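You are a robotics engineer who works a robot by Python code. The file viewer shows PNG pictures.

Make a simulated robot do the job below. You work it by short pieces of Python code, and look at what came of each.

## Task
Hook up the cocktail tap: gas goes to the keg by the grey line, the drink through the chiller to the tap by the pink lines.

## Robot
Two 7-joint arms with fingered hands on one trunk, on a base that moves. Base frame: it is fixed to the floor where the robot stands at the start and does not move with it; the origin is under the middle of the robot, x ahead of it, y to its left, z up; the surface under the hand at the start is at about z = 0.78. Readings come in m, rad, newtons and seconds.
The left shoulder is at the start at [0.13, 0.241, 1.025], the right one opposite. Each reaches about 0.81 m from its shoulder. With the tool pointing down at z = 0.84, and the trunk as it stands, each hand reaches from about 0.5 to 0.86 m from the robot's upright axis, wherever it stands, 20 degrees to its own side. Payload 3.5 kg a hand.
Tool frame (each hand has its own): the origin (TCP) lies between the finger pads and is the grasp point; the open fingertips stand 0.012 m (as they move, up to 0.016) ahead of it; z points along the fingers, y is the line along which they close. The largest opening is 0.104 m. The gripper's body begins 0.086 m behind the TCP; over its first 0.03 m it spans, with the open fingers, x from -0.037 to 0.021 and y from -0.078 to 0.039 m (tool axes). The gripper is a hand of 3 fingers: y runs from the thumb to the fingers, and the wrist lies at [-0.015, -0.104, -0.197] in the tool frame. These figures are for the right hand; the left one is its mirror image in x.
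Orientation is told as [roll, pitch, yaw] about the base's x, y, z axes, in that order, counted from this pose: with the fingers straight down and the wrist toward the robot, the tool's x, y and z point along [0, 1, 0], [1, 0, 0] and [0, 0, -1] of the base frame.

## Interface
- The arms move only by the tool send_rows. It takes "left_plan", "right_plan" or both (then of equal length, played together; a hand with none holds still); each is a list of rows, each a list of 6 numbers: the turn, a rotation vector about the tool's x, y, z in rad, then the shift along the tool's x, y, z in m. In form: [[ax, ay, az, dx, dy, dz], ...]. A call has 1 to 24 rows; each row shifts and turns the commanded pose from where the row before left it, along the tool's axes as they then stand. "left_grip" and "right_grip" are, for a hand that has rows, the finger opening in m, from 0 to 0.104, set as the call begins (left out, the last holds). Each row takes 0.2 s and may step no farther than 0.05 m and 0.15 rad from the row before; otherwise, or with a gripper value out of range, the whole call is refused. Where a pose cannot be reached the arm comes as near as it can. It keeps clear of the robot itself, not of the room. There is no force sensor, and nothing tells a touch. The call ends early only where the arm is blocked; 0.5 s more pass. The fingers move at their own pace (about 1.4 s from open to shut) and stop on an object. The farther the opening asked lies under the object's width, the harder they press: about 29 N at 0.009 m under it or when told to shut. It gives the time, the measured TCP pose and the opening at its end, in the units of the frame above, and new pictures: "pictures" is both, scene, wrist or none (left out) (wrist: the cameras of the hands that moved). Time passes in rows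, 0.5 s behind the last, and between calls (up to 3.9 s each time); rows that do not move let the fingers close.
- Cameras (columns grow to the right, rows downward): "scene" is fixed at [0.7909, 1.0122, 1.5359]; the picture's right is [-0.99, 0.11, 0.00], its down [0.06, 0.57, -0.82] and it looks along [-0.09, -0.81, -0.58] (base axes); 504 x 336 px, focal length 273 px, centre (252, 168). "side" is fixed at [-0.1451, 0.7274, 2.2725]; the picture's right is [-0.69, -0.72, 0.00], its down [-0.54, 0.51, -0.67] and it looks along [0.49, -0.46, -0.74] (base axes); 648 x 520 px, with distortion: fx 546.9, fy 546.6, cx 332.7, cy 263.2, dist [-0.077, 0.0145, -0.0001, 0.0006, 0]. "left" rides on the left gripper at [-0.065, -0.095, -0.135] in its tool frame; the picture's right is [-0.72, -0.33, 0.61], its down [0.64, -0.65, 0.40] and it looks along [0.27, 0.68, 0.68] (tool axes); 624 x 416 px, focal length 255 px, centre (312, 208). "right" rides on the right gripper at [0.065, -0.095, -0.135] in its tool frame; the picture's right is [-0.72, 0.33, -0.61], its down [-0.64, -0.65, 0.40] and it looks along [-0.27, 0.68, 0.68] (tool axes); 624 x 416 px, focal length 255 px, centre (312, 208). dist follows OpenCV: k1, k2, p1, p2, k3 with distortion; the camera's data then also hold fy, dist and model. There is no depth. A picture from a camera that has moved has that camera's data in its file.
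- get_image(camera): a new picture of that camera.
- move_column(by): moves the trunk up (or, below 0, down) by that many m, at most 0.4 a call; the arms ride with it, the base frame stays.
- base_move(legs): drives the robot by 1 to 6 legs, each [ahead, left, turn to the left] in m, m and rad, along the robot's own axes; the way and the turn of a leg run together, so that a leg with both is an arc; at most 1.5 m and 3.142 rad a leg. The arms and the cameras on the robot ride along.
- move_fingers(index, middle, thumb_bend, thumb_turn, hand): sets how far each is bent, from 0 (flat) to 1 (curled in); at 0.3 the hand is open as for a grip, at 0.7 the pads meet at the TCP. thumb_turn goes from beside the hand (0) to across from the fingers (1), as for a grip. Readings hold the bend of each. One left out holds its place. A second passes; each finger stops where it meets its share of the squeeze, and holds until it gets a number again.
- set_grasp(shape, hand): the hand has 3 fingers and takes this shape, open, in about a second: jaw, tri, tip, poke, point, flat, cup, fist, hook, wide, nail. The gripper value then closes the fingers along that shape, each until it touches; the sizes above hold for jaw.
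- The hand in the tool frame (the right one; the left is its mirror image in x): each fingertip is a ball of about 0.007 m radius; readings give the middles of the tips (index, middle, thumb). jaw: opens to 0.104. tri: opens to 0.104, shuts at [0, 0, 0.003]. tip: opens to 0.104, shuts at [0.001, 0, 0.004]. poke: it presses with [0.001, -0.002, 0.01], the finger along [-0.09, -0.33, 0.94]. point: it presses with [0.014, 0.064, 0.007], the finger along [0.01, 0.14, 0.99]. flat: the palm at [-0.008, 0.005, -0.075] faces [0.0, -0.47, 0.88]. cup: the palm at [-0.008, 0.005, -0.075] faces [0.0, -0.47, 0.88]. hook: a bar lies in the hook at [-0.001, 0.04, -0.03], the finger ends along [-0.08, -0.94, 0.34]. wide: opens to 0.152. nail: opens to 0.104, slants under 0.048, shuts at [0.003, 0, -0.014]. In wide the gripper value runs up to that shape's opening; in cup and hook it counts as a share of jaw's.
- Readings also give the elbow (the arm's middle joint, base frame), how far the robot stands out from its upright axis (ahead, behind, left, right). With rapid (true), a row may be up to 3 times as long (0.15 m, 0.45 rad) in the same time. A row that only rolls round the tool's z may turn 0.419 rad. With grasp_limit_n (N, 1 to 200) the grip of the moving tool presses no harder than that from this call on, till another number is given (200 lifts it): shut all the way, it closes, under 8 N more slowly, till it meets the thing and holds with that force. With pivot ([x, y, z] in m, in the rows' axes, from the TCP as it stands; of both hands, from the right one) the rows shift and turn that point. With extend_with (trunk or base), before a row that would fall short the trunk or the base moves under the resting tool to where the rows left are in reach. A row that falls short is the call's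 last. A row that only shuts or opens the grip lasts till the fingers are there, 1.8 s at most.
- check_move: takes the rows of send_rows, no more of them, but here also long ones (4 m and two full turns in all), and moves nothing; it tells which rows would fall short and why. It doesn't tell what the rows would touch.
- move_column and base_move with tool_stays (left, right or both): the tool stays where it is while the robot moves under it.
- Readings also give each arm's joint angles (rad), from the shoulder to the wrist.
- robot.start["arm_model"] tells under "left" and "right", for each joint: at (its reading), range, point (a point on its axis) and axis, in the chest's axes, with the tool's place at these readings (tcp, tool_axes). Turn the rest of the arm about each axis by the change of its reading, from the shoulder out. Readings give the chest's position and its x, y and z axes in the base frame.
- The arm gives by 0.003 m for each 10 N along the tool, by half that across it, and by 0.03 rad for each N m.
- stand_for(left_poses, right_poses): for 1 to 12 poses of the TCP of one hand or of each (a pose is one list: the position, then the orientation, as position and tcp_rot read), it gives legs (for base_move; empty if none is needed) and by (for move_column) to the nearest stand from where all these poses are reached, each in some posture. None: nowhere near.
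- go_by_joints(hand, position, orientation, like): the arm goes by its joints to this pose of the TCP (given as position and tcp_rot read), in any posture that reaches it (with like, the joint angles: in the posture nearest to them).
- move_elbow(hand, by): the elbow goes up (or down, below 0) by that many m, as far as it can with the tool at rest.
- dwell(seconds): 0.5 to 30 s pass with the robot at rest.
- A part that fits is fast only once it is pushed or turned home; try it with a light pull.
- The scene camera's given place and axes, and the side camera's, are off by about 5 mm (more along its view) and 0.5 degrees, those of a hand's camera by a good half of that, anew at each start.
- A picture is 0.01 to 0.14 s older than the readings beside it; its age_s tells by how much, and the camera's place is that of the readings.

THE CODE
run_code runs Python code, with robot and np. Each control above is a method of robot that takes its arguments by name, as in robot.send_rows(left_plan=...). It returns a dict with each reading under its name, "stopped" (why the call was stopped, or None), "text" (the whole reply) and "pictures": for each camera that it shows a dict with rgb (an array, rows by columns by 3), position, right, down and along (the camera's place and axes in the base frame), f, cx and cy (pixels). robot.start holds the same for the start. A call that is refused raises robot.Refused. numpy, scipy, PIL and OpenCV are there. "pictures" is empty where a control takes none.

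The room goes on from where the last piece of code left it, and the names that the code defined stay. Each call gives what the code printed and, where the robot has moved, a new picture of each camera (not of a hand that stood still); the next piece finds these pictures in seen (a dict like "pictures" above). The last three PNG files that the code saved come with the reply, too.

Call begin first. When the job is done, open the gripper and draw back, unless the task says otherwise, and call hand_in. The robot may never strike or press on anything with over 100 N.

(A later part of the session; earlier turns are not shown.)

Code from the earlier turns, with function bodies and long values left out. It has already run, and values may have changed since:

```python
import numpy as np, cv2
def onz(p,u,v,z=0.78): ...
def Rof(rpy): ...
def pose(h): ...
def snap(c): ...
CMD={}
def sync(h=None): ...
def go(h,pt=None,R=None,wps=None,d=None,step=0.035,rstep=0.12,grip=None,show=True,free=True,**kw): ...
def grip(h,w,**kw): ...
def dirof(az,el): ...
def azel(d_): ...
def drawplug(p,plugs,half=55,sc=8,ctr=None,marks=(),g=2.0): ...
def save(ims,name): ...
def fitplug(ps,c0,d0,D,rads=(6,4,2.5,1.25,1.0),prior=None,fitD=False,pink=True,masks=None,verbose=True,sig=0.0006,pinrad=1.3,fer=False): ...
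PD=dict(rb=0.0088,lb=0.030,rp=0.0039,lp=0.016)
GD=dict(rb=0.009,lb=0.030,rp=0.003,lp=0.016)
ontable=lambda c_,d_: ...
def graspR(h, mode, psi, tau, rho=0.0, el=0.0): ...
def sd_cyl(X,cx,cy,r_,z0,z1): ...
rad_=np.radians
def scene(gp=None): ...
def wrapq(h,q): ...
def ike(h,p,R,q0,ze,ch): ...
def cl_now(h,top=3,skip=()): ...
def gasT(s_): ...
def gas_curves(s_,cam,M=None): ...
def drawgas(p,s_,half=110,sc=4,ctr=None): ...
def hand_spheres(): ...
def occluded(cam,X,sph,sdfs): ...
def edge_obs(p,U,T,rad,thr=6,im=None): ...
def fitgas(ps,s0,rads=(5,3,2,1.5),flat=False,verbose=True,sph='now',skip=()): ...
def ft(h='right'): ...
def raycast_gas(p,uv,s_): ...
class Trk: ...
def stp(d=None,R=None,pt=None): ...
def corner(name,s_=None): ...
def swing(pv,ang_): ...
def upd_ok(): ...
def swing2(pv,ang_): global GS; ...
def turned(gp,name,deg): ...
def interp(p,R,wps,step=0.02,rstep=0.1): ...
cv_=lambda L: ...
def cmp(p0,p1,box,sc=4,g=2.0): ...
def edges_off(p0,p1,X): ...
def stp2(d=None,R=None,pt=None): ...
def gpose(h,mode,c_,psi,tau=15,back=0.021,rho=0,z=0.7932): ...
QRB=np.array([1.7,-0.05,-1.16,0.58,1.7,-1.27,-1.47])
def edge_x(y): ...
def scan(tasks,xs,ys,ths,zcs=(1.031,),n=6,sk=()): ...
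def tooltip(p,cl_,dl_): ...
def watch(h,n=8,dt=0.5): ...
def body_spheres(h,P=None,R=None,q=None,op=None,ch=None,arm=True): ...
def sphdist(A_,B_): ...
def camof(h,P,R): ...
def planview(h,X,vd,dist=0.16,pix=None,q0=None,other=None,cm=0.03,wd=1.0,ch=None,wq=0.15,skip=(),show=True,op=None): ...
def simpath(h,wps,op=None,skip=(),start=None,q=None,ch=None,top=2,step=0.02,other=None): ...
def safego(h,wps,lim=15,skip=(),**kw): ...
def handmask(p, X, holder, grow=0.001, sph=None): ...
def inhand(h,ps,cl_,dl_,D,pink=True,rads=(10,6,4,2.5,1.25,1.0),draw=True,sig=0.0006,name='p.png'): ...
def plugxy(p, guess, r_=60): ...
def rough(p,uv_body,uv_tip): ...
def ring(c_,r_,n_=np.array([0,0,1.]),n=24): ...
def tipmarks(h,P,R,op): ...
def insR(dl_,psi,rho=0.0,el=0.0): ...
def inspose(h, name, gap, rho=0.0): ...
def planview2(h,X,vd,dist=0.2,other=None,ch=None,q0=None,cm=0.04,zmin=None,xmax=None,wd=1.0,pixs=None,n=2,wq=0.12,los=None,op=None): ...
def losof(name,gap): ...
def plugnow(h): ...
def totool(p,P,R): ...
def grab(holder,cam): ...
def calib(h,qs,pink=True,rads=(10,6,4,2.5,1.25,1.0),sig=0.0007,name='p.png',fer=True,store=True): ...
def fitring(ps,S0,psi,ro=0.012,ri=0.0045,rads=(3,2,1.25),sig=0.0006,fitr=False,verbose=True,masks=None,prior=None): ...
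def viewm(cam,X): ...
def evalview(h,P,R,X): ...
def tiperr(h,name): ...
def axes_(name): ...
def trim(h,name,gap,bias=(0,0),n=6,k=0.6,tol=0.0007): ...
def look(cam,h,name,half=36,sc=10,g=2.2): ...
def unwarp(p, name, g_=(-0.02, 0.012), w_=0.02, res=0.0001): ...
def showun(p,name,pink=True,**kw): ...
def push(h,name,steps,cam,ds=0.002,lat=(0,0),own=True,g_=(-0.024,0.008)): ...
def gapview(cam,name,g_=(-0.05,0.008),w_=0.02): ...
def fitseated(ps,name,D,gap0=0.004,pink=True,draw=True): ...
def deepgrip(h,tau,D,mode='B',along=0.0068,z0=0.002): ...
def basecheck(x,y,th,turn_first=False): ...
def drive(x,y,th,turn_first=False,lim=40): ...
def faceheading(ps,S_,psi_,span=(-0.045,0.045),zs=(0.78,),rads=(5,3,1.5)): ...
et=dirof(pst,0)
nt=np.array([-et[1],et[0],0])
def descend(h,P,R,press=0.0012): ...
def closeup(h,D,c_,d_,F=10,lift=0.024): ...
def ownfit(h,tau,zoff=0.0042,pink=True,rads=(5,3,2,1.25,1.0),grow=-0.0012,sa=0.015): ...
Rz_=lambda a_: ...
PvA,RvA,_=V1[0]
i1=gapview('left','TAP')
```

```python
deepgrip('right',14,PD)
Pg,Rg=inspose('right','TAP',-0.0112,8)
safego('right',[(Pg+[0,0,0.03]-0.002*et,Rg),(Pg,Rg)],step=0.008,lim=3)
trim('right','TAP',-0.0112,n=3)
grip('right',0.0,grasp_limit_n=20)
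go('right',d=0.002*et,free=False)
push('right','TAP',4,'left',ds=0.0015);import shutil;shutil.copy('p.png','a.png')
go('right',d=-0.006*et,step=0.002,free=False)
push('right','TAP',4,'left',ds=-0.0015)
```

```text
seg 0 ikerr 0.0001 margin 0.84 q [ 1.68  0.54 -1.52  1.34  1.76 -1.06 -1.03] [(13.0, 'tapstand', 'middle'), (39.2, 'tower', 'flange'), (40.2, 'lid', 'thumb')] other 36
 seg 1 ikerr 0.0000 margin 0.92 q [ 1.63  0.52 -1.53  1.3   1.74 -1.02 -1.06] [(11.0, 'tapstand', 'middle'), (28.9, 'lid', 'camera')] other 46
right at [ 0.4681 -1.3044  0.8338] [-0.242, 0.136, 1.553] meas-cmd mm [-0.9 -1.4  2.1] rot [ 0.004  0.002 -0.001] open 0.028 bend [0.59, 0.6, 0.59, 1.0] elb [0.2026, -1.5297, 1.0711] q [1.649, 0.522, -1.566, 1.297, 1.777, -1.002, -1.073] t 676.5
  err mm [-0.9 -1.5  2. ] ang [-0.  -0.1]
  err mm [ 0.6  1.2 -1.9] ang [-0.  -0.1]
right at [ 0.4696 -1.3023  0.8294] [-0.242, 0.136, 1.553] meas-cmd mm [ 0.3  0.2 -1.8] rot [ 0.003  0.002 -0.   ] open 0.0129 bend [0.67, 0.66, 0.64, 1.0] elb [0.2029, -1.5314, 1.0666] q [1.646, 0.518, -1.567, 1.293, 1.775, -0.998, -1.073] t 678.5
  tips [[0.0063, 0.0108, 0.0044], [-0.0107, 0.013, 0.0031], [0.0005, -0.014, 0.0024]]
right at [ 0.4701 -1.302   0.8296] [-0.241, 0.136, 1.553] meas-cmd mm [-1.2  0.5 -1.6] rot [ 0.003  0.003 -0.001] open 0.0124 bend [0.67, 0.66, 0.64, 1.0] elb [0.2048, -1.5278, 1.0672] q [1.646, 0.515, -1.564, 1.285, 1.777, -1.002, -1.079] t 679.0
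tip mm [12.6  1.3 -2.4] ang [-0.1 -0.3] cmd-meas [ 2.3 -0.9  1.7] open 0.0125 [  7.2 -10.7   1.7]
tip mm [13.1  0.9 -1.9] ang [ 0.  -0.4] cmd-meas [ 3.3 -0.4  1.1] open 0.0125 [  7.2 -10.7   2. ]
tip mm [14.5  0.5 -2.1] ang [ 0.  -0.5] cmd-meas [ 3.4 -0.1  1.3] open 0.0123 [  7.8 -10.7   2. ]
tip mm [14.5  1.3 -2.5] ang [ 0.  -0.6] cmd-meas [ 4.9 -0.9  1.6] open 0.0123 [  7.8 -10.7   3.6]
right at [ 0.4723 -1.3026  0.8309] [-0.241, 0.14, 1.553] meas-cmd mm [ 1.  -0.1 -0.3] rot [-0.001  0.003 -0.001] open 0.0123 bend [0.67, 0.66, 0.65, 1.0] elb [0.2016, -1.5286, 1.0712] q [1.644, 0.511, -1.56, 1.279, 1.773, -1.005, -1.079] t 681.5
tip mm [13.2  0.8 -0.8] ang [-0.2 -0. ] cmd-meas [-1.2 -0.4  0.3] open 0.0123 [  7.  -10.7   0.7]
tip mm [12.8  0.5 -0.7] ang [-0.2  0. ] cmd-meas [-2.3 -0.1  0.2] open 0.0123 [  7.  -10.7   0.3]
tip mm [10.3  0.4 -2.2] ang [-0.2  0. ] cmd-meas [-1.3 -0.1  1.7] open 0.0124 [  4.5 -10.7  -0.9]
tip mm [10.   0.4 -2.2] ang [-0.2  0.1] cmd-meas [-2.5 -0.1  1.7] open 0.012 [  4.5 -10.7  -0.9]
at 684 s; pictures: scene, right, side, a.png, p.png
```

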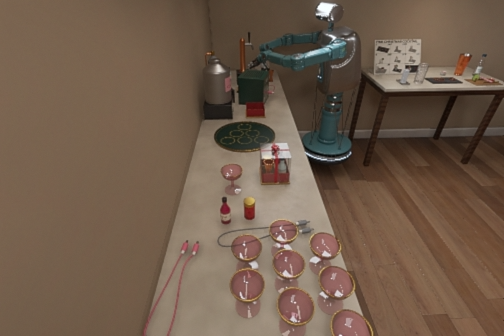

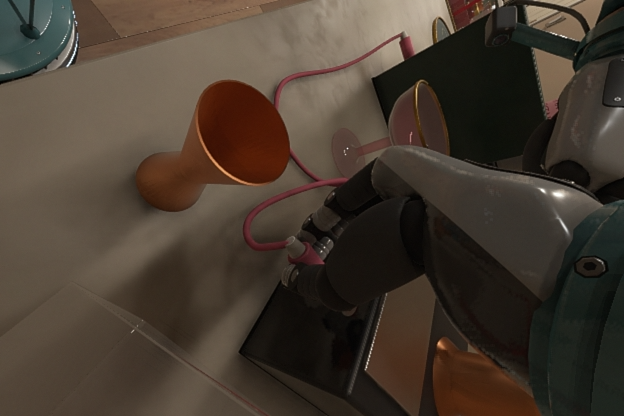

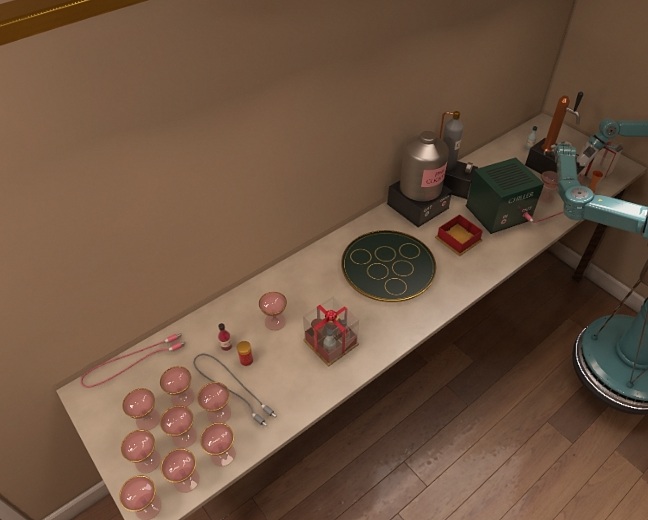

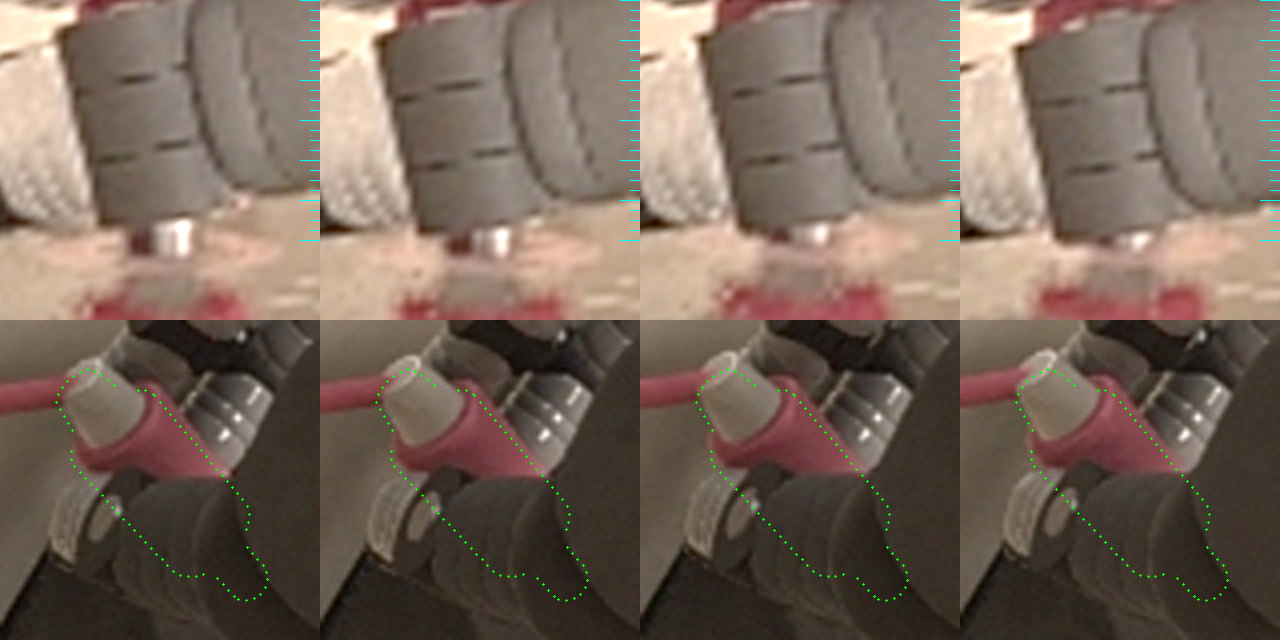

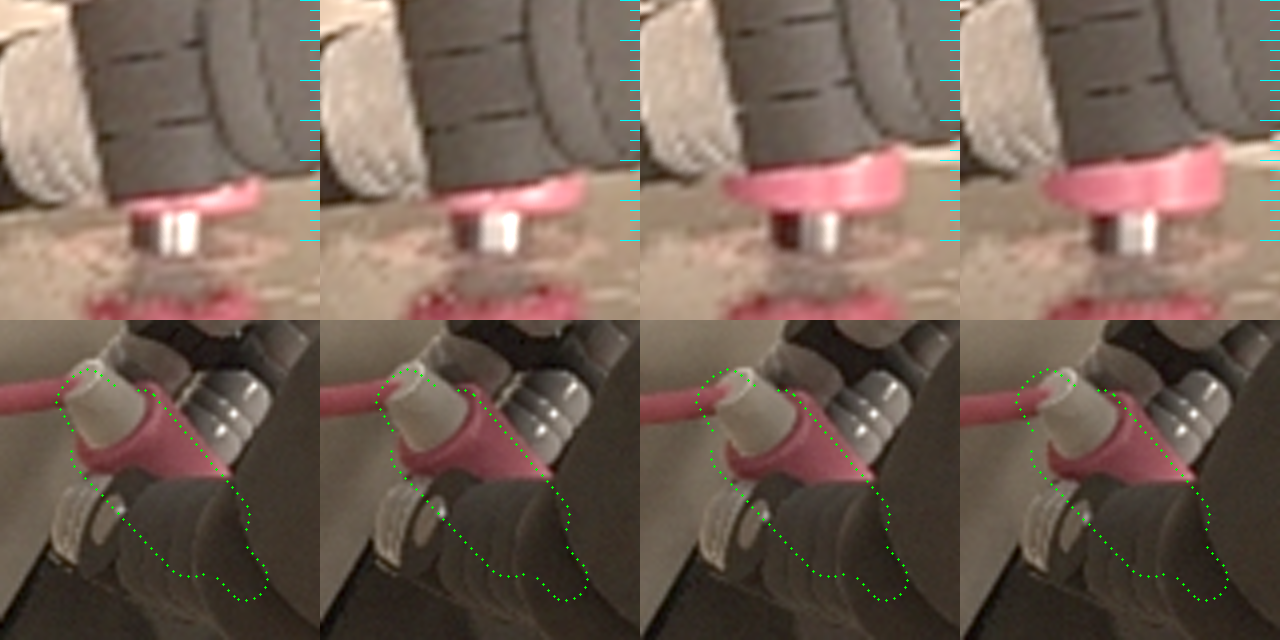

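```python
go('right',d=0.011*et,step=0.002,free=False);go('right',d=-0.0065*et,step=0.003,free=False);print(tiperr('right','TAP'))
grip('right',0.028);sync('right');go('right',d=-0.003*et+[0,0,0.038],step=0.008);cl_now('right')
i2=gapview('left','TAP');save([i1,i2],'p.png')
```

```text
right at [ 0.4704 -1.3013  0.8297] [-0.232, 0.137, 1.559] meas-cmd mm [-5.9  1.3 -1.5] rot [0.002 0.012 0.004] open 0.012 bend [0.67, 0.66, 0.65, 1.0] elb [0.2045, -1.5225, 1.0633] q [1.639, 0.503, -1.552, 1.265, 1.778, -1.019, -1.087] t 685.6
right at [ 0.4693 -1.3024  0.8302] [-0.243, 0.139, 1.553] meas-cmd mm [-0.5  0.1 -1. ] rot [-0.     0.001 -0.   ] open 0.012 bend [0.67, 0.66, 0.65, 1.0] elb [0.2022, -1.5288, 1.0699] q [1.651, 0.517, -1.58, 1.293, 1.782, -0.99, -1.075] t 686.5
(array([ 0.0115,  0.0005, -0.0016]), array([-0.0303, -0.0764]))
right at [ 0.4688 -1.3022  0.83  ] [-0.243, 0.139, 1.553] meas-cmd mm [-1.   0.3 -1.2] rot [-0.     0.001 -0.   ] open 0.0273 bend [0.6, 0.59, 0.59, 1.0] elb [0.2022, -1.5288, 1.0699] q [1.651, 0.517, -1.578, 1.29, 1.784, -0.993, -1.079] t 688.2
  tips [[0.0058, 0.0219, 0.0036], [-0.0106, 0.0211, 0.0034], [0.0003, -0.0216, 0.0034]]
right at [ 0.4667 -1.3004  0.8684] [-0.243, 0.139, 1.551] meas-cmd mm [0.9 1.7 0.4] rot [ 0.    -0.    -0.002] open 0.0273 bend [0.6, 0.59, 0.59, 1.0] elb [0.2022, -1.536, 1.0876] q [1.709, 0.536, -1.546, 1.333, 1.792, -1.056, -1.03] t 689.7
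   clear [(13.4, 'tapstand', 'middle'), (42.8, 'lid', 'thumb'), (49.6, 'tower', 'flange')]
at 690 s; pictures: scene, right, side, p.png
```

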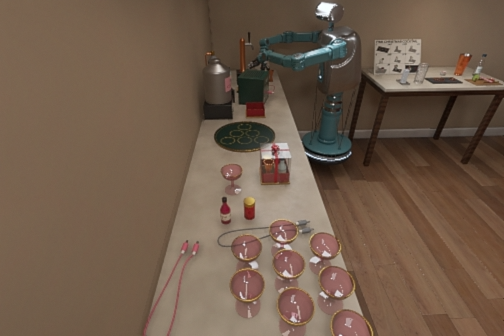

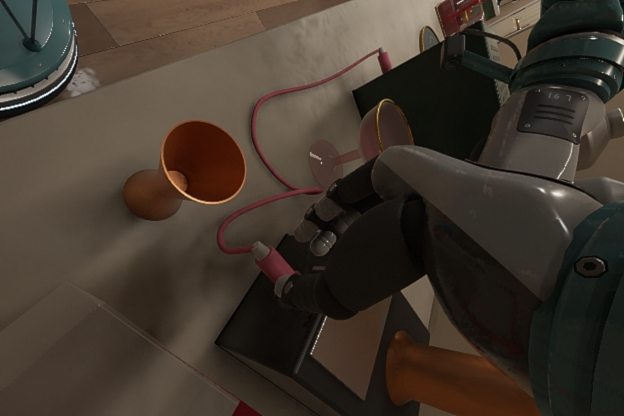

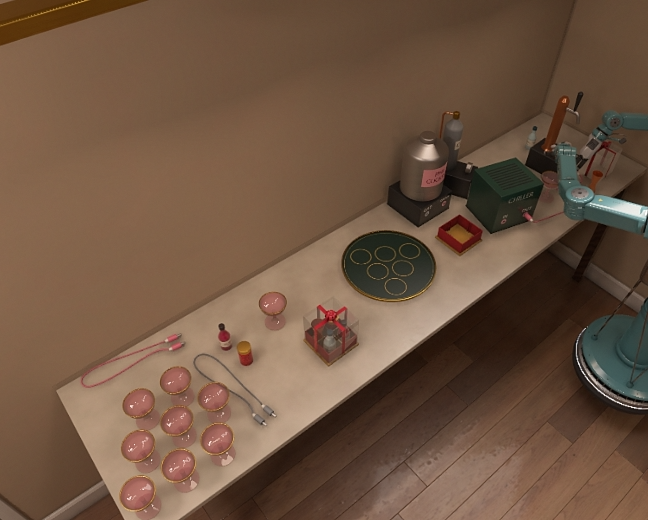

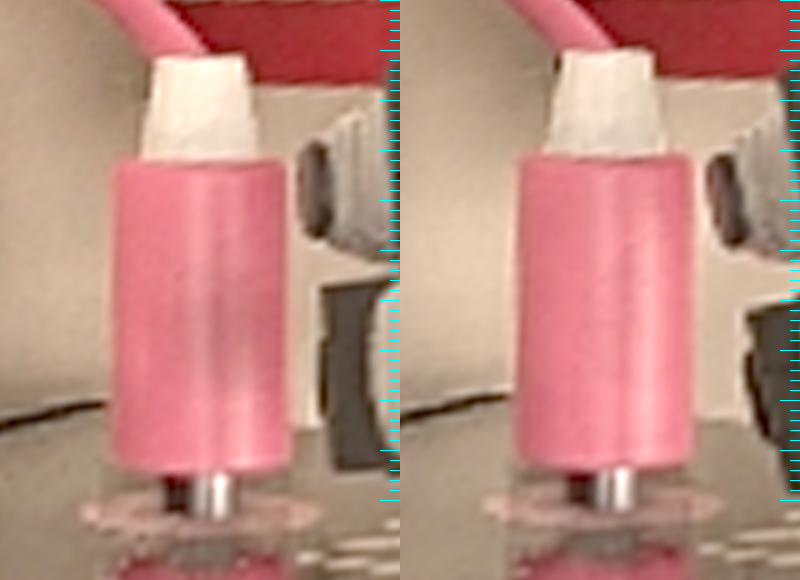

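```python
safego('left',[(PvA+[-0.02,0.05,0.07],RvA),(np.array([0.47,-1.0,1.10]),Rof([0.1,-0.1,-1.0])),(np.array([0.47,-0.92,1.12]),Rof([0,-0.3,-0.4]))],step=0.025,lim=25)
safego('right',[(CMD['right'][0]+[-0.025,0.02,0.06],CMD['right'][1]),(np.array([0.42,-1.25,1.10]),graspR('right','B',rad_(-20),rad_(5)))],step=0.02,lim=10)
cg1=np.array([0.5377,0.3376,0.789]);cg2=np.array([0.5336,0.3752,0.789]);pg=rad_(-173.5)
Pk,Rk=gpose('right','A',cg1,pg,tau=0,back=0.0155,z=0.7922)
o=scan([('right',Pk,Rk,QRB),('right',Pk+[0.03,-0.03,0.3],Rk,QRB)],(-0.15,-0.1,-0.05),(0.1,0.2,0.3,0.4),(-0.06,0.15,0.3),(1.1,),n=6)
```

```text
seg 0 ikerr 0.0000 margin 0.81 q [ 1.68  0.56 -1.37  1.5   1.47 -0.56 -1.1 ] [(60.1, 'tower', 'middle'), (66.2, 'tapstand', 'index'), (67.9, 'chiller', 'camera')] other 46
 seg 1 ikerr 0.0001 margin 0.75 q [ 2.01  0.84 -1.29  1.59  1.72 -1.26 -0.11] [(82.7, 'chiller', 'camera'), (93.5, 'tower', 'middle'), (144.9, 'glass1', 'thumb')] other 99
 seg 2 ikerr 0.0000 margin 0.61 q [ 2.03  1.12 -1.29  1.9   1.38 -1.19  0.55] [(123.5, 'chiller', 'thumb'), (220.4, 'glass1', 'index')] other 275
left at [ 0.4696 -0.9207  1.1227] [-0.008, -0.298, -0.397] meas-cmd mm [-0.4 -0.7  2.7] rot [-0.006  0.005  0.001] open 0.0284 bend [0.59, 0.6, 0.58, 1.0] elb [0.1662, -0.656, 1.1556] q [2.053, 1.122, -1.302, 1.895, 1.386, -1.183, 0.548] t 694.1
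 seg 0 ikerr 0.0000 margin 0.88 q [ 1.82  0.56 -1.52  1.49  1.79 -1.12 -0.86] [(22.6, 'tapstand', 'middle'), (47.0, 'lid', 'thumb'), (48.4, 'jigger', 'thumb')] other 314
 seg 1 ikerr 0.0000 margin 0.71 q [ 2.09  0.51 -1.39  1.4   1.94 -1.3  -0.38] [(49.4, 'sidewall', 'elbow'), (71.1, 'tower', 'flange')] other 261
right at [ 0.4206 -1.2517  1.0982] [-0.087, 0.002, 1.218] meas-cmd mm [ 0.6 -1.7 -1.8] rot [-0.002  0.001 -0.004] open 0.0273 bend [0.6, 0.59, 0.59, 1.0] elb [0.1917, -1.5278, 1.2006] q [2.115, 0.506, -1.435, 1.391, 1.976, -1.278, -0.4] t 697.1
(0.46, (-0.05, 0.2, 0.3, 1.1), [[1.39, 0.34, -1.17, 1.17, 1.52, -1.13, -0.73], [2.03, 0.27, -1.21, 0.83, 1.9, -1.55, -0.72]])
(0.42, (-0.05, 0.3, 0.3, 1.1), [[1.31, 0.63, -1.12, 1.41, 1.6, -1.16, -0.79], [2.03, 0.58, -1.25, 1.09, 2.0, -1.58, -0.73]])
(0.38, (-0.05, 0.3, 0.15, 1.1), [[1.39, 0.36, -1.18, 1.17, 1.61, -1.19, -0.89], [2.04, 0.26, -1.22, 0.77, 1.97, -1.63, -0.87]])
(0.35, (-0.05, 0.4, 0.3, 1.1), [[1.22, 0.88, -1.04, 1.52, 1.71, -1.19, -0.94], [2.06, 0.81, -1.3, 1.17, 2.09, -1.66, -0.85]])
(0.32, (-0.05, 0.4, 0.15, 1.1), [[1.34, 0.61, -1.13, 1.32, 1.7, -1.24, -1.0], [2.05, 0.51, -1.28, 0.92, 2.07, -1.68, -0.95]])
(0.31, (-0.1, 0.3, 0.3, 1.1), [[1.37, 0.5, -1.08, 1.09, 1.64, -1.23, -0.98], [2.06, 0.37, -1.22, 0.6, 1.93, -1.7, -0.99]])
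at 697 s; pictures: scene, right, left, side
```

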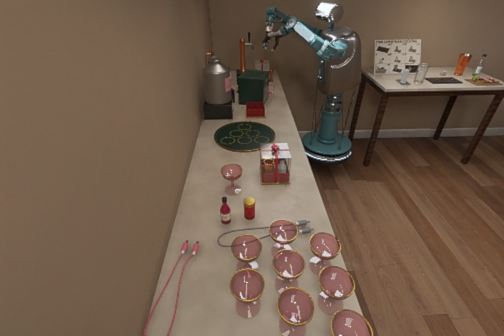

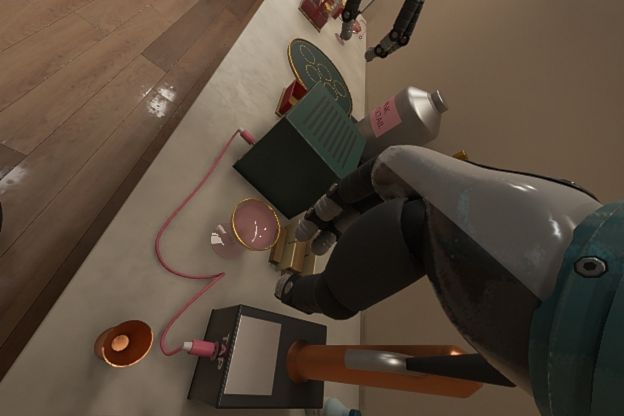

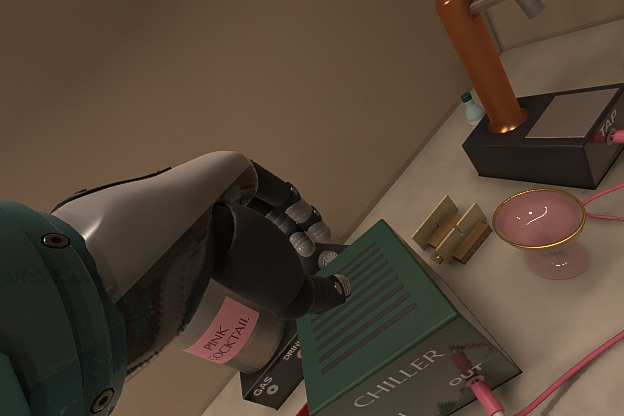

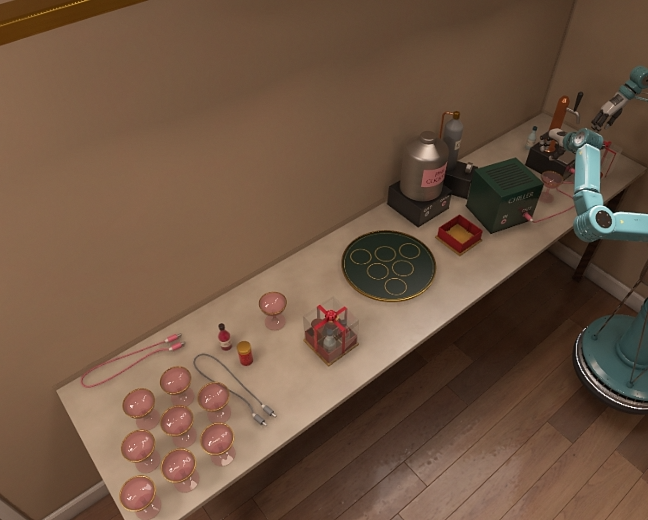

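```python
pS=snap('side')
GL=[onz(pS,u_/2,v_/2,0.882)[:2] for u_,v_ in [(352,758),(428,790),(277,803),(353,838),(435,873),(277,888),(358,928),(276,982)]]
print(np.round(GL,3),onz(pS,546/2,606/2,0.882),onz(pS,518/2,838/2,0.789),onz(pS,537/2,820/2,0.789))
_scene0=scene
def scene(gp=None):
    sc=_scene0(gp)
    sc['glasses']=lambda X:np.min([sd_cyl(X,g_[0],g_[1],0.05,0.78,0.885) for g_ in GL],0)
    return sc
drive(-0.06,0.22,0.25)
```

```text
[[0.754 0.499]
 [0.636 0.448]
 [0.766 0.618]
 [0.646 0.568]
 [0.527 0.515]
 [0.655 0.684]
 [0.534 0.634]
 [0.545 0.751]] [0.7763 0.1143 0.882 ] [0.5328 0.379  0.789 ] [0.5361 0.3403 0.789 ]
base path [(65, 'sidewall'), (90, 'tower'), (121, 'chiller')]
t 704.8 stopped None base [-0.0634, 0.2319, 0.245] trunk [-0.205, 0.549]
  left [0.4298, 0.6385, 1.1224] [-0.007, -0.3, -0.051] open 0.0284 elb [0.0512, 0.7803, 1.1567] q [2.072, 1.124, -1.326, 1.897, 1.393, -1.173, 0.546]
  right [0.498, 0.3098, 1.0985] [-0.087, 0.005, 1.57] open 0.0273 elb [0.3733, -0.0249, 1.1998] q [2.115, 0.508, -1.435, 1.395, 1.974, -1.279, -0.4]
at 705 s; pictures: scene, right, left, side
```

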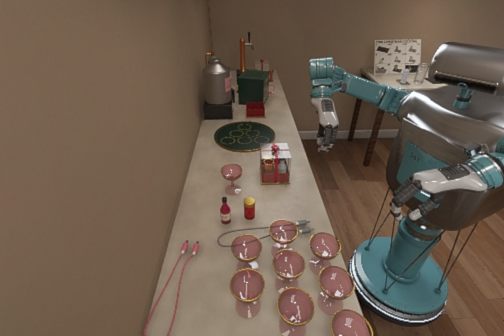

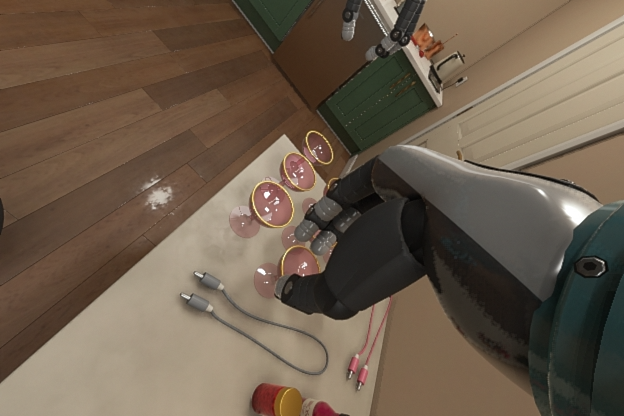

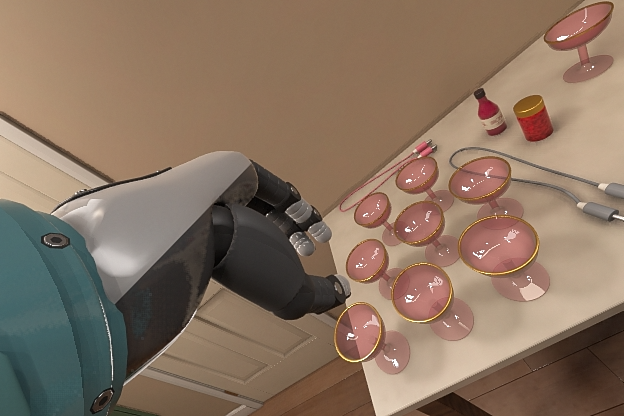

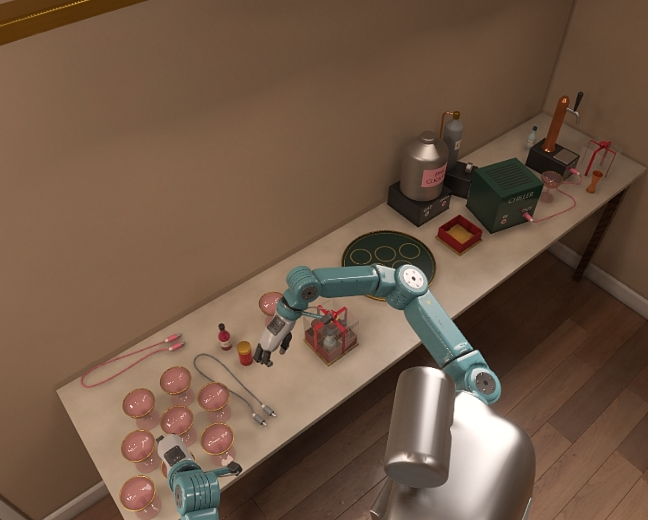

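```python
safego('right',[(Pk+[0,-0.01,0.18],Rk),(Pk+[0,0,0.07],Rk)],step=0.025,grip=0.0215)
p1=viewm('right',cg1)
cg1,dg1,_=fitplug([p1],cg1,dirof(pg,0),GD,prior=ontable,pink=False,masks=[p1['mask']],rads=(4,2.5,1.25,1.0),fer=True)
cg2,dg2,_=fitplug([p1],cg2,dirof(pg,0),GD,prior=ontable,pink=False,masks=[p1['mask']],rads=(4,2.5,1.25,1.0),fer=True)
Pk,Rk=gpose('right','A',cg1,azel(dg1)[0],tau=0,back=0.0155,z=0.7922)
save(drawplug(p1,[(cg1,dg1,GD),(cg2,dg2,GD)],half=70,sc=7,g=1.6,marks=tipmarks('right',Pk,Rk,0.0215)),'p.png')
```

```text
seg 0 ikerr 0.0000 margin 0.74 q [ 1.85  0.41 -1.45  1.16  1.98 -1.23 -0.73] [(110.3, 'glasses', 'middle'), (178.4, 'gift', 'elbow')] other 264
 seg 1 ikerr 0.0000 margin 0.78 q [ 1.65  0.38 -1.49  1.14  1.89 -1.06 -0.81] [(53.0, 'glasses', 'middle'), (71.2, 'table', 'index')] other 282
right at [0.5378 0.3373 0.8618] [0.002, -0.002, 1.684] meas-cmd mm [-0.4 -0.4 -0.4] rot [ 0.002  0.002 -0.   ] open 0.0196 bend [0.62, 0.62, 0.63, 1.0] elb [0.3942, 0.0129, 1.0697] q [1.658, 0.38, -1.499, 1.14, 1.902, -1.056, -0.803] t 707.5
plug c [0.5374 0.3362 0.789 ] az/el deg [-173.3   -0.4] n [(35, 16)] med px 0.18  
plug c [0.5337 0.3737 0.7889] az/el deg [-173.2   -0. ] n [(45, 18)] med px 0.12
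at 708 s; pictures: scene, right, side, p.png
```

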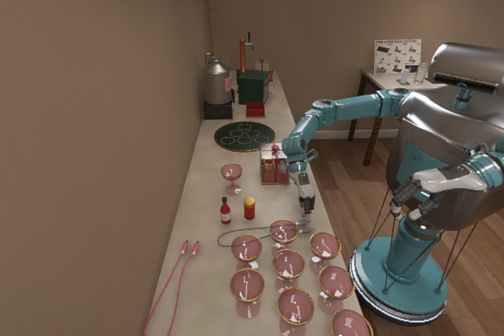

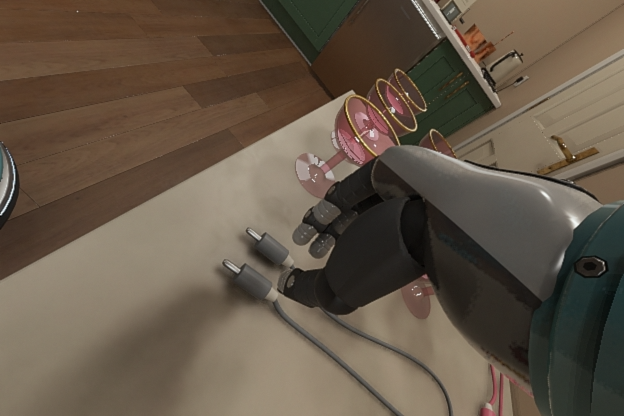

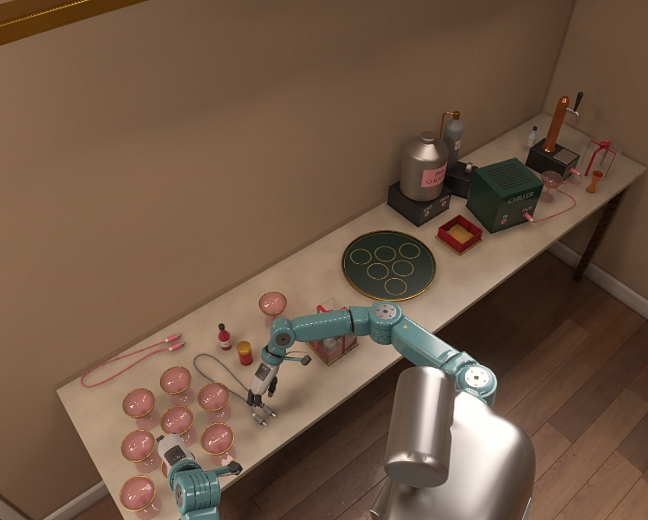

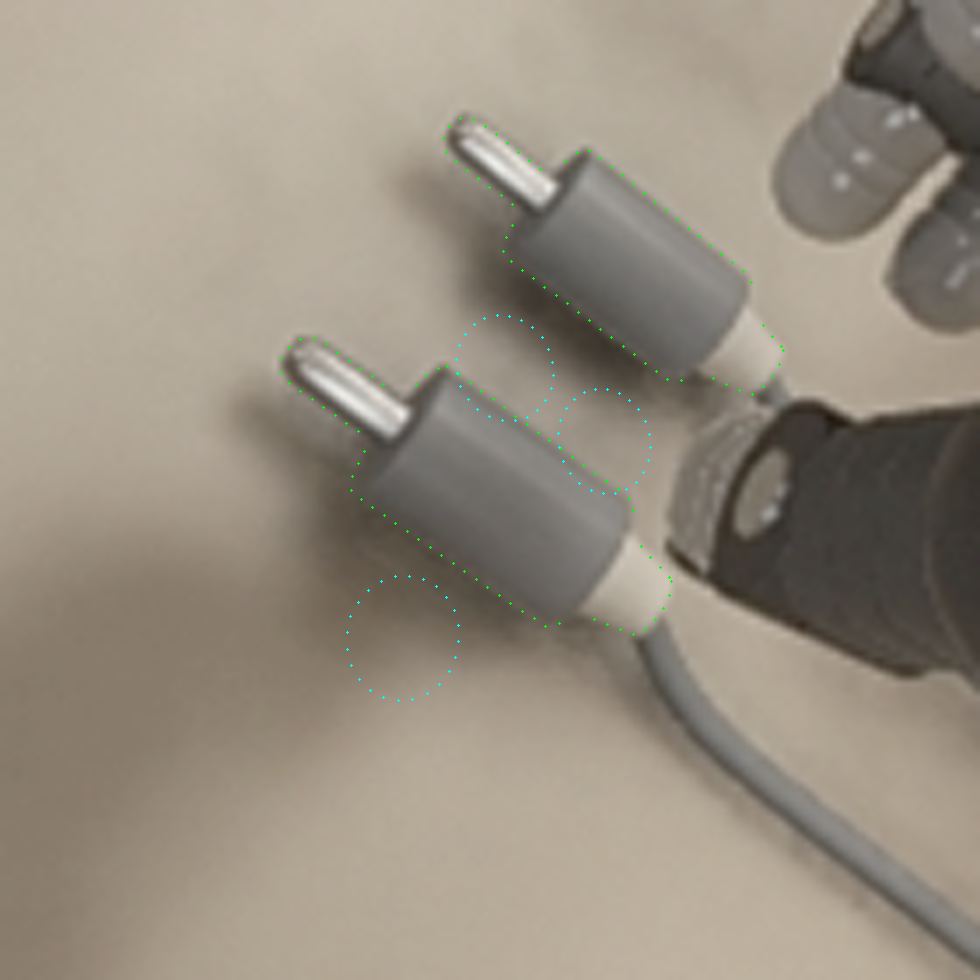

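```python
lfg=np.array([-dg1[1],dg1[0],0])
descend('right',Pk+0.0007*lfg,Rk)
closeup('right',GD,cg1,dg1)
```

```text
at [0.9 0.8 4.3] cmd z 0.7927
  at [0.7 1.  4.8] cmd z 0.7912
  at [-0.1  1.   3.9] cmd z 0.7897
expected [ 0.9 -0.5  6.8] [ 1.     0.001 -0.005]
right at [0.5387 0.3352 0.7922] [-0.004, -0.004, 1.687] meas-cmd mm [ 0.5 -1.3  2.5] rot [ 0.004 -0.004 -0.001] open 0.0123 bend [0.65, 0.65, 0.65, 1.0] elb [0.3864, 0.0233, 1.0366] q [1.534, 0.346, -1.517, 1.051, 1.885, -0.97, -0.92] t 714.7
  tips [[0.006, 0.0129, 0.0042], [-0.0112, 0.0126, 0.0045], [0.0004, -0.0149, 0.0036]]
right at [0.5391 0.3356 0.814 ] [-0.003, 0.0, 1.69] meas-cmd mm [ 0.9 -0.9  0.3] rot [ 0.    -0.003  0.002] open 0.0123 bend [0.65, 0.65, 0.65, 1.0] elb [0.3882, 0.0209, 1.0458] q [1.569, 0.361, -1.506, 1.087, 1.878, -1.002, -0.88] t 716.5
0.0123 [[0.006, 0.0129, 0.0042], [-0.0117, 0.0134, 0.0045], [-0.0005, -0.0156, 0.0031]]
at 716 s; pictures: scene, right, side, p.png
```

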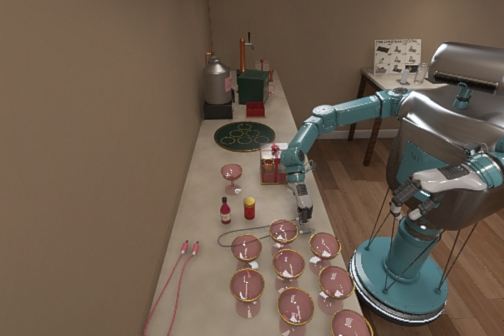

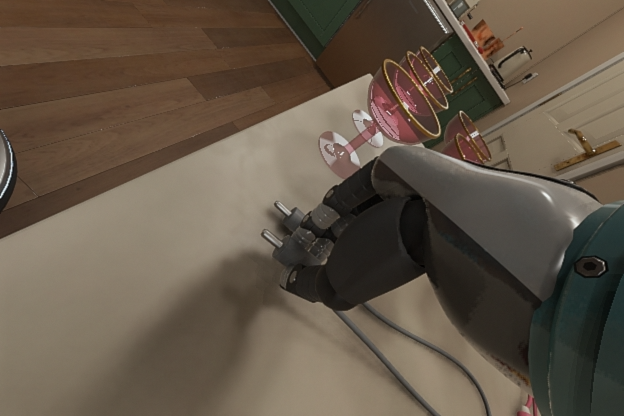

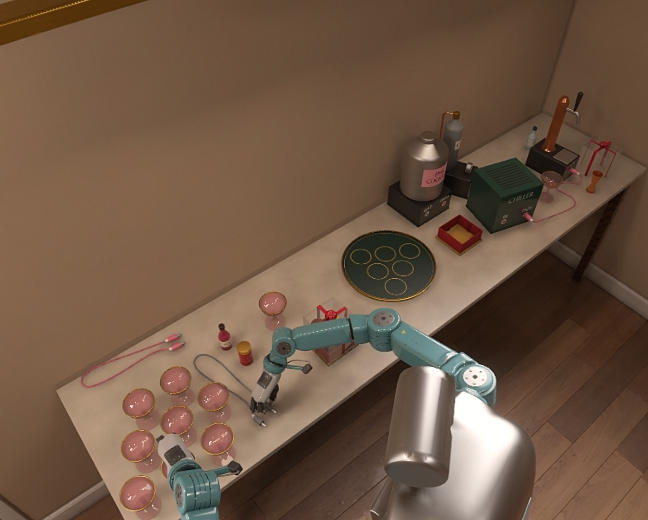

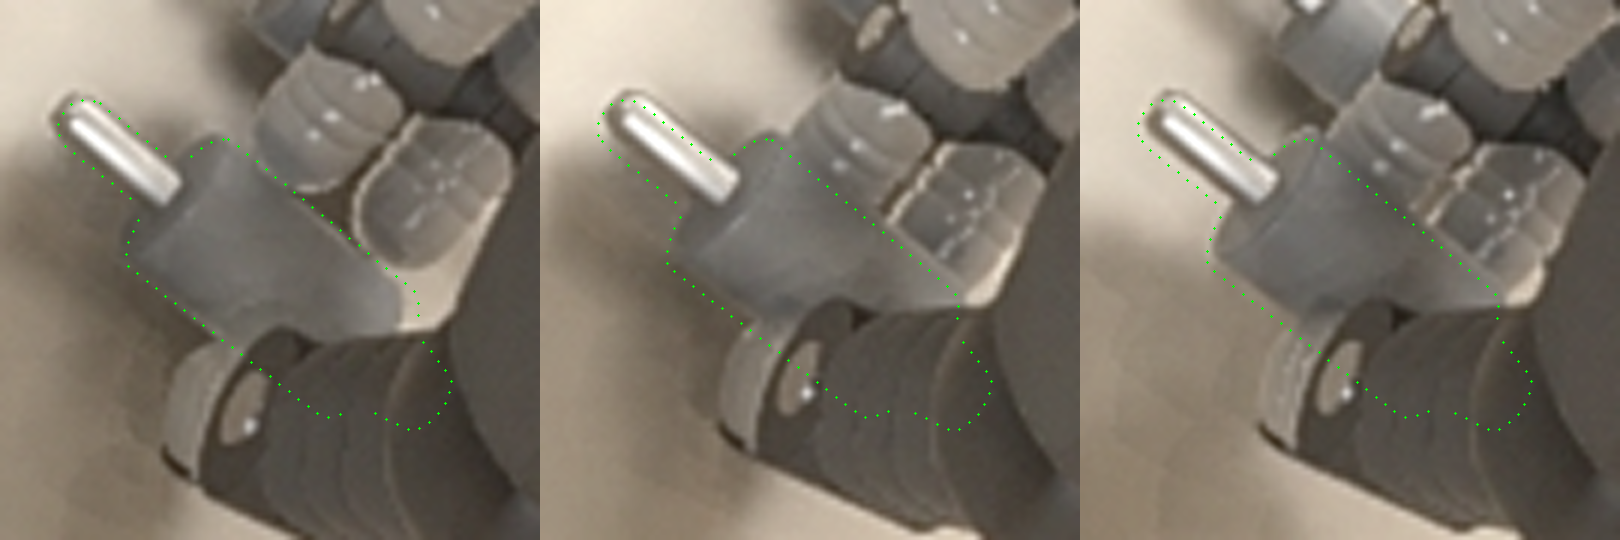

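```python
Pk2=Pk+0.02*lfg
go('right',Pk2+[0,0,0.02],Rk,step=0.01);go('right',Pk2+[0,0,0.002],Rk,step=0.005,free=False)
grip('right',0.025)
for k in range(3): go('right',d=[0,0,-0.0015],free=False,show=False);print(np.round((pose('right')[0]-Pk2)*1000,1))
p2=viewm('right',Pk2);p2['mask']=handmask(p2,Pk2,'right',grow=-0.0005)
c_,d_,_=fitplug([p2],cg1+0.02*lfg,dg1,GD,prior=ontable,pink=False,masks=[p2['mask']],rads=(5,4,2.5,1.25,1.0))
print('in tool',np.round(p2['R'].T@(c_-p2['P'])*1000,1),np.round(p2['R'].T@d_,3))
save(drawplug(p2,[(c_,d_,GD)],half=50,sc=8,g=1.8),'p.png')
```

```text
right at [0.5392 0.3145 0.8107] [-0.003, 0.0, 1.69] meas-cmd mm [-1.  -1.9 -1.5] rot [ 0.    -0.003  0.002] open 0.0123 bend [0.65, 0.65, 0.65, 1.0] elb [0.3865, 0.0047, 1.0473] q [1.569, 0.421, -1.52, 1.133, 1.899, -0.993, -0.899] t 717.3
right at [0.5412 0.315  0.7946] [-0.003, 0.0, 1.69] meas-cmd mm [ 1.  -1.4  0.4] rot [ 0.    -0.003  0.002] open 0.0124 bend [0.65, 0.66, 0.65, 1.0] elb [0.3852, 0.005, 1.0384] q [1.538, 0.407, -1.518, 1.105, 1.892, -0.981, -0.925] t 718.4
right at [0.5411 0.3152 0.7948] [-0.003, 0.0, 1.69] meas-cmd mm [ 0.9 -1.2  0.6] rot [ 0.    -0.003  0.002] open 0.0224 bend [0.6, 0.61, 0.61, 1.0] elb [0.3862, 0.0061, 1.0386] q [1.539, 0.407, -1.518, 1.105, 1.892, -0.979, -0.925] t 719.6
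  tips [[0.006, 0.0198, 0.0039], [-0.0124, 0.0188, 0.0045], [-0.0002, -0.0211, 0.0032]]
[-1.3  0.1  1.9]
[ 0.8 -0.2  0. ]
[ 0.3 -0.3 -0.9]
plug c [0.5419 0.3157 0.789 ] az/el deg [-170.3    0.1] n [(26, 16)] med px 0.24  
in tool [-1.6 -0.6  2.2] [ 0.999 -0.051 -0.005]
at 722 s; pictures: scene, right, side, p.png
```

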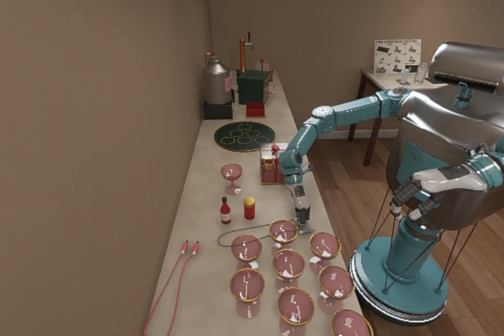

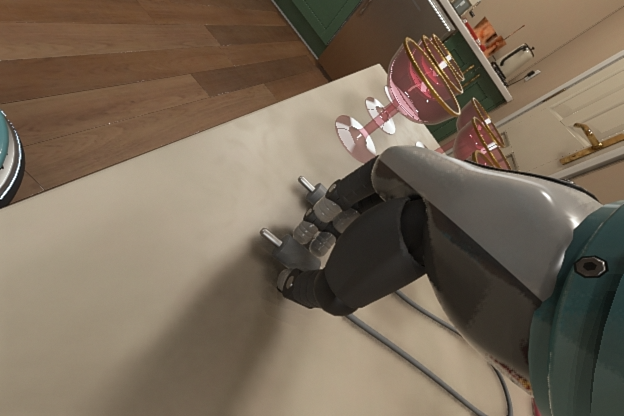

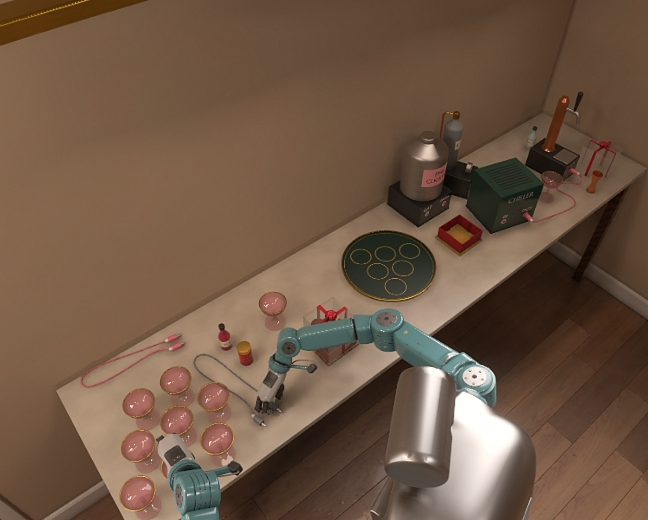

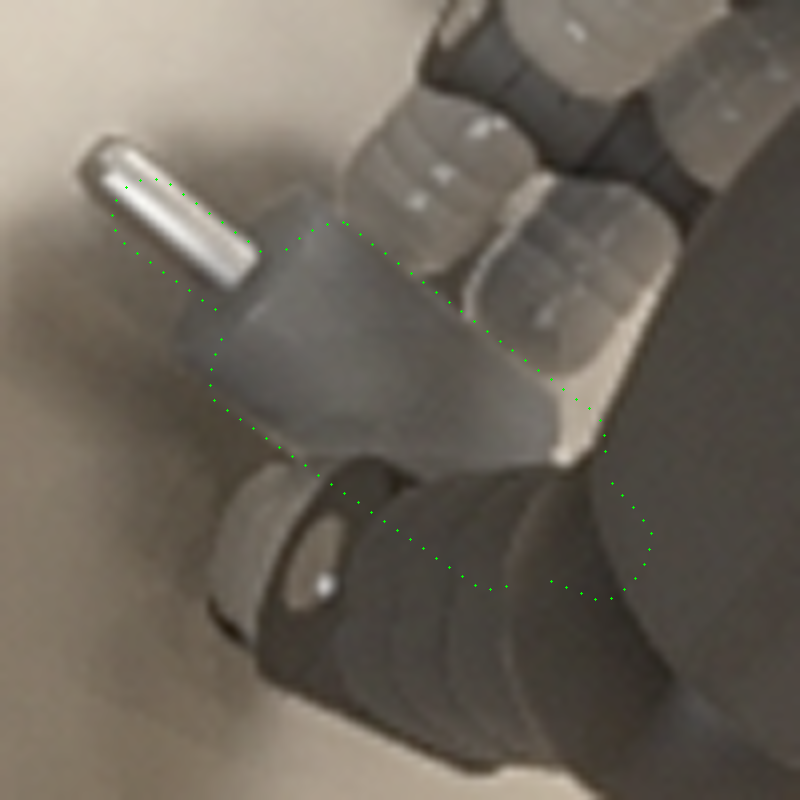

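```python
go('right',d=0.003*dg1*[1,1,0],free=False)
P_,R_=pose('right');closeup('right',GD,P_+R_@np.array([-0.0005,0,0.0028]),R_@np.array([1.,0,0]))
```

```text
right at [0.5366 0.3159 0.7926] [-0.004, 0.0, 1.69] meas-cmd mm [-0.7 -0.2  2.9] rot [ 0.    -0.004  0.002] open 0.0259 bend [0.6, 0.6, 0.6, 1.0] elb [0.3819, 0.0007, 1.0377] q [1.532, 0.41, -1.518, 1.117, 1.883, -0.972, -0.918] t 722.5
expected [-0.1 -0.   2.6] [ 1.     0.    -0.001]
right at [0.5383 0.3154 0.7925] [-0.002, 0.004, 1.69] meas-cmd mm [ 1.  -0.7  2.8] rot [-0.004 -0.002  0.002] open 0.0141 bend [0.66, 0.66, 0.64, 1.0] elb [0.3819, 0.0007, 1.0377] q [1.532, 0.412, -1.52, 1.119, 1.881, -0.974, -0.916] t 723.6
  tips [[0.0063, 0.0138, 0.004], [-0.0108, 0.0131, 0.0033], [0.0003, -0.0159, 0.0027]]
right at [0.5367 0.3156 0.813 ] [-0.003, 0.0, 1.689] meas-cmd mm [-0.6 -0.5 -0.7] rot [ 0.    -0.003  0.001] open 0.0137 bend [0.67, 0.66, 0.64, 1.0] elb [0.3848, -0.0031, 1.0462] q [1.566, 0.428, -1.506, 1.159, 1.878, -1.0, -0.876] t 725.2
0.0137 [[0.0056, 0.012, 0.0031], [-0.0109, 0.0128, 0.0041], [-0.0001, -0.0153, 0.0025]]
at 725 s; pictures: scene, right, side, p.png
```

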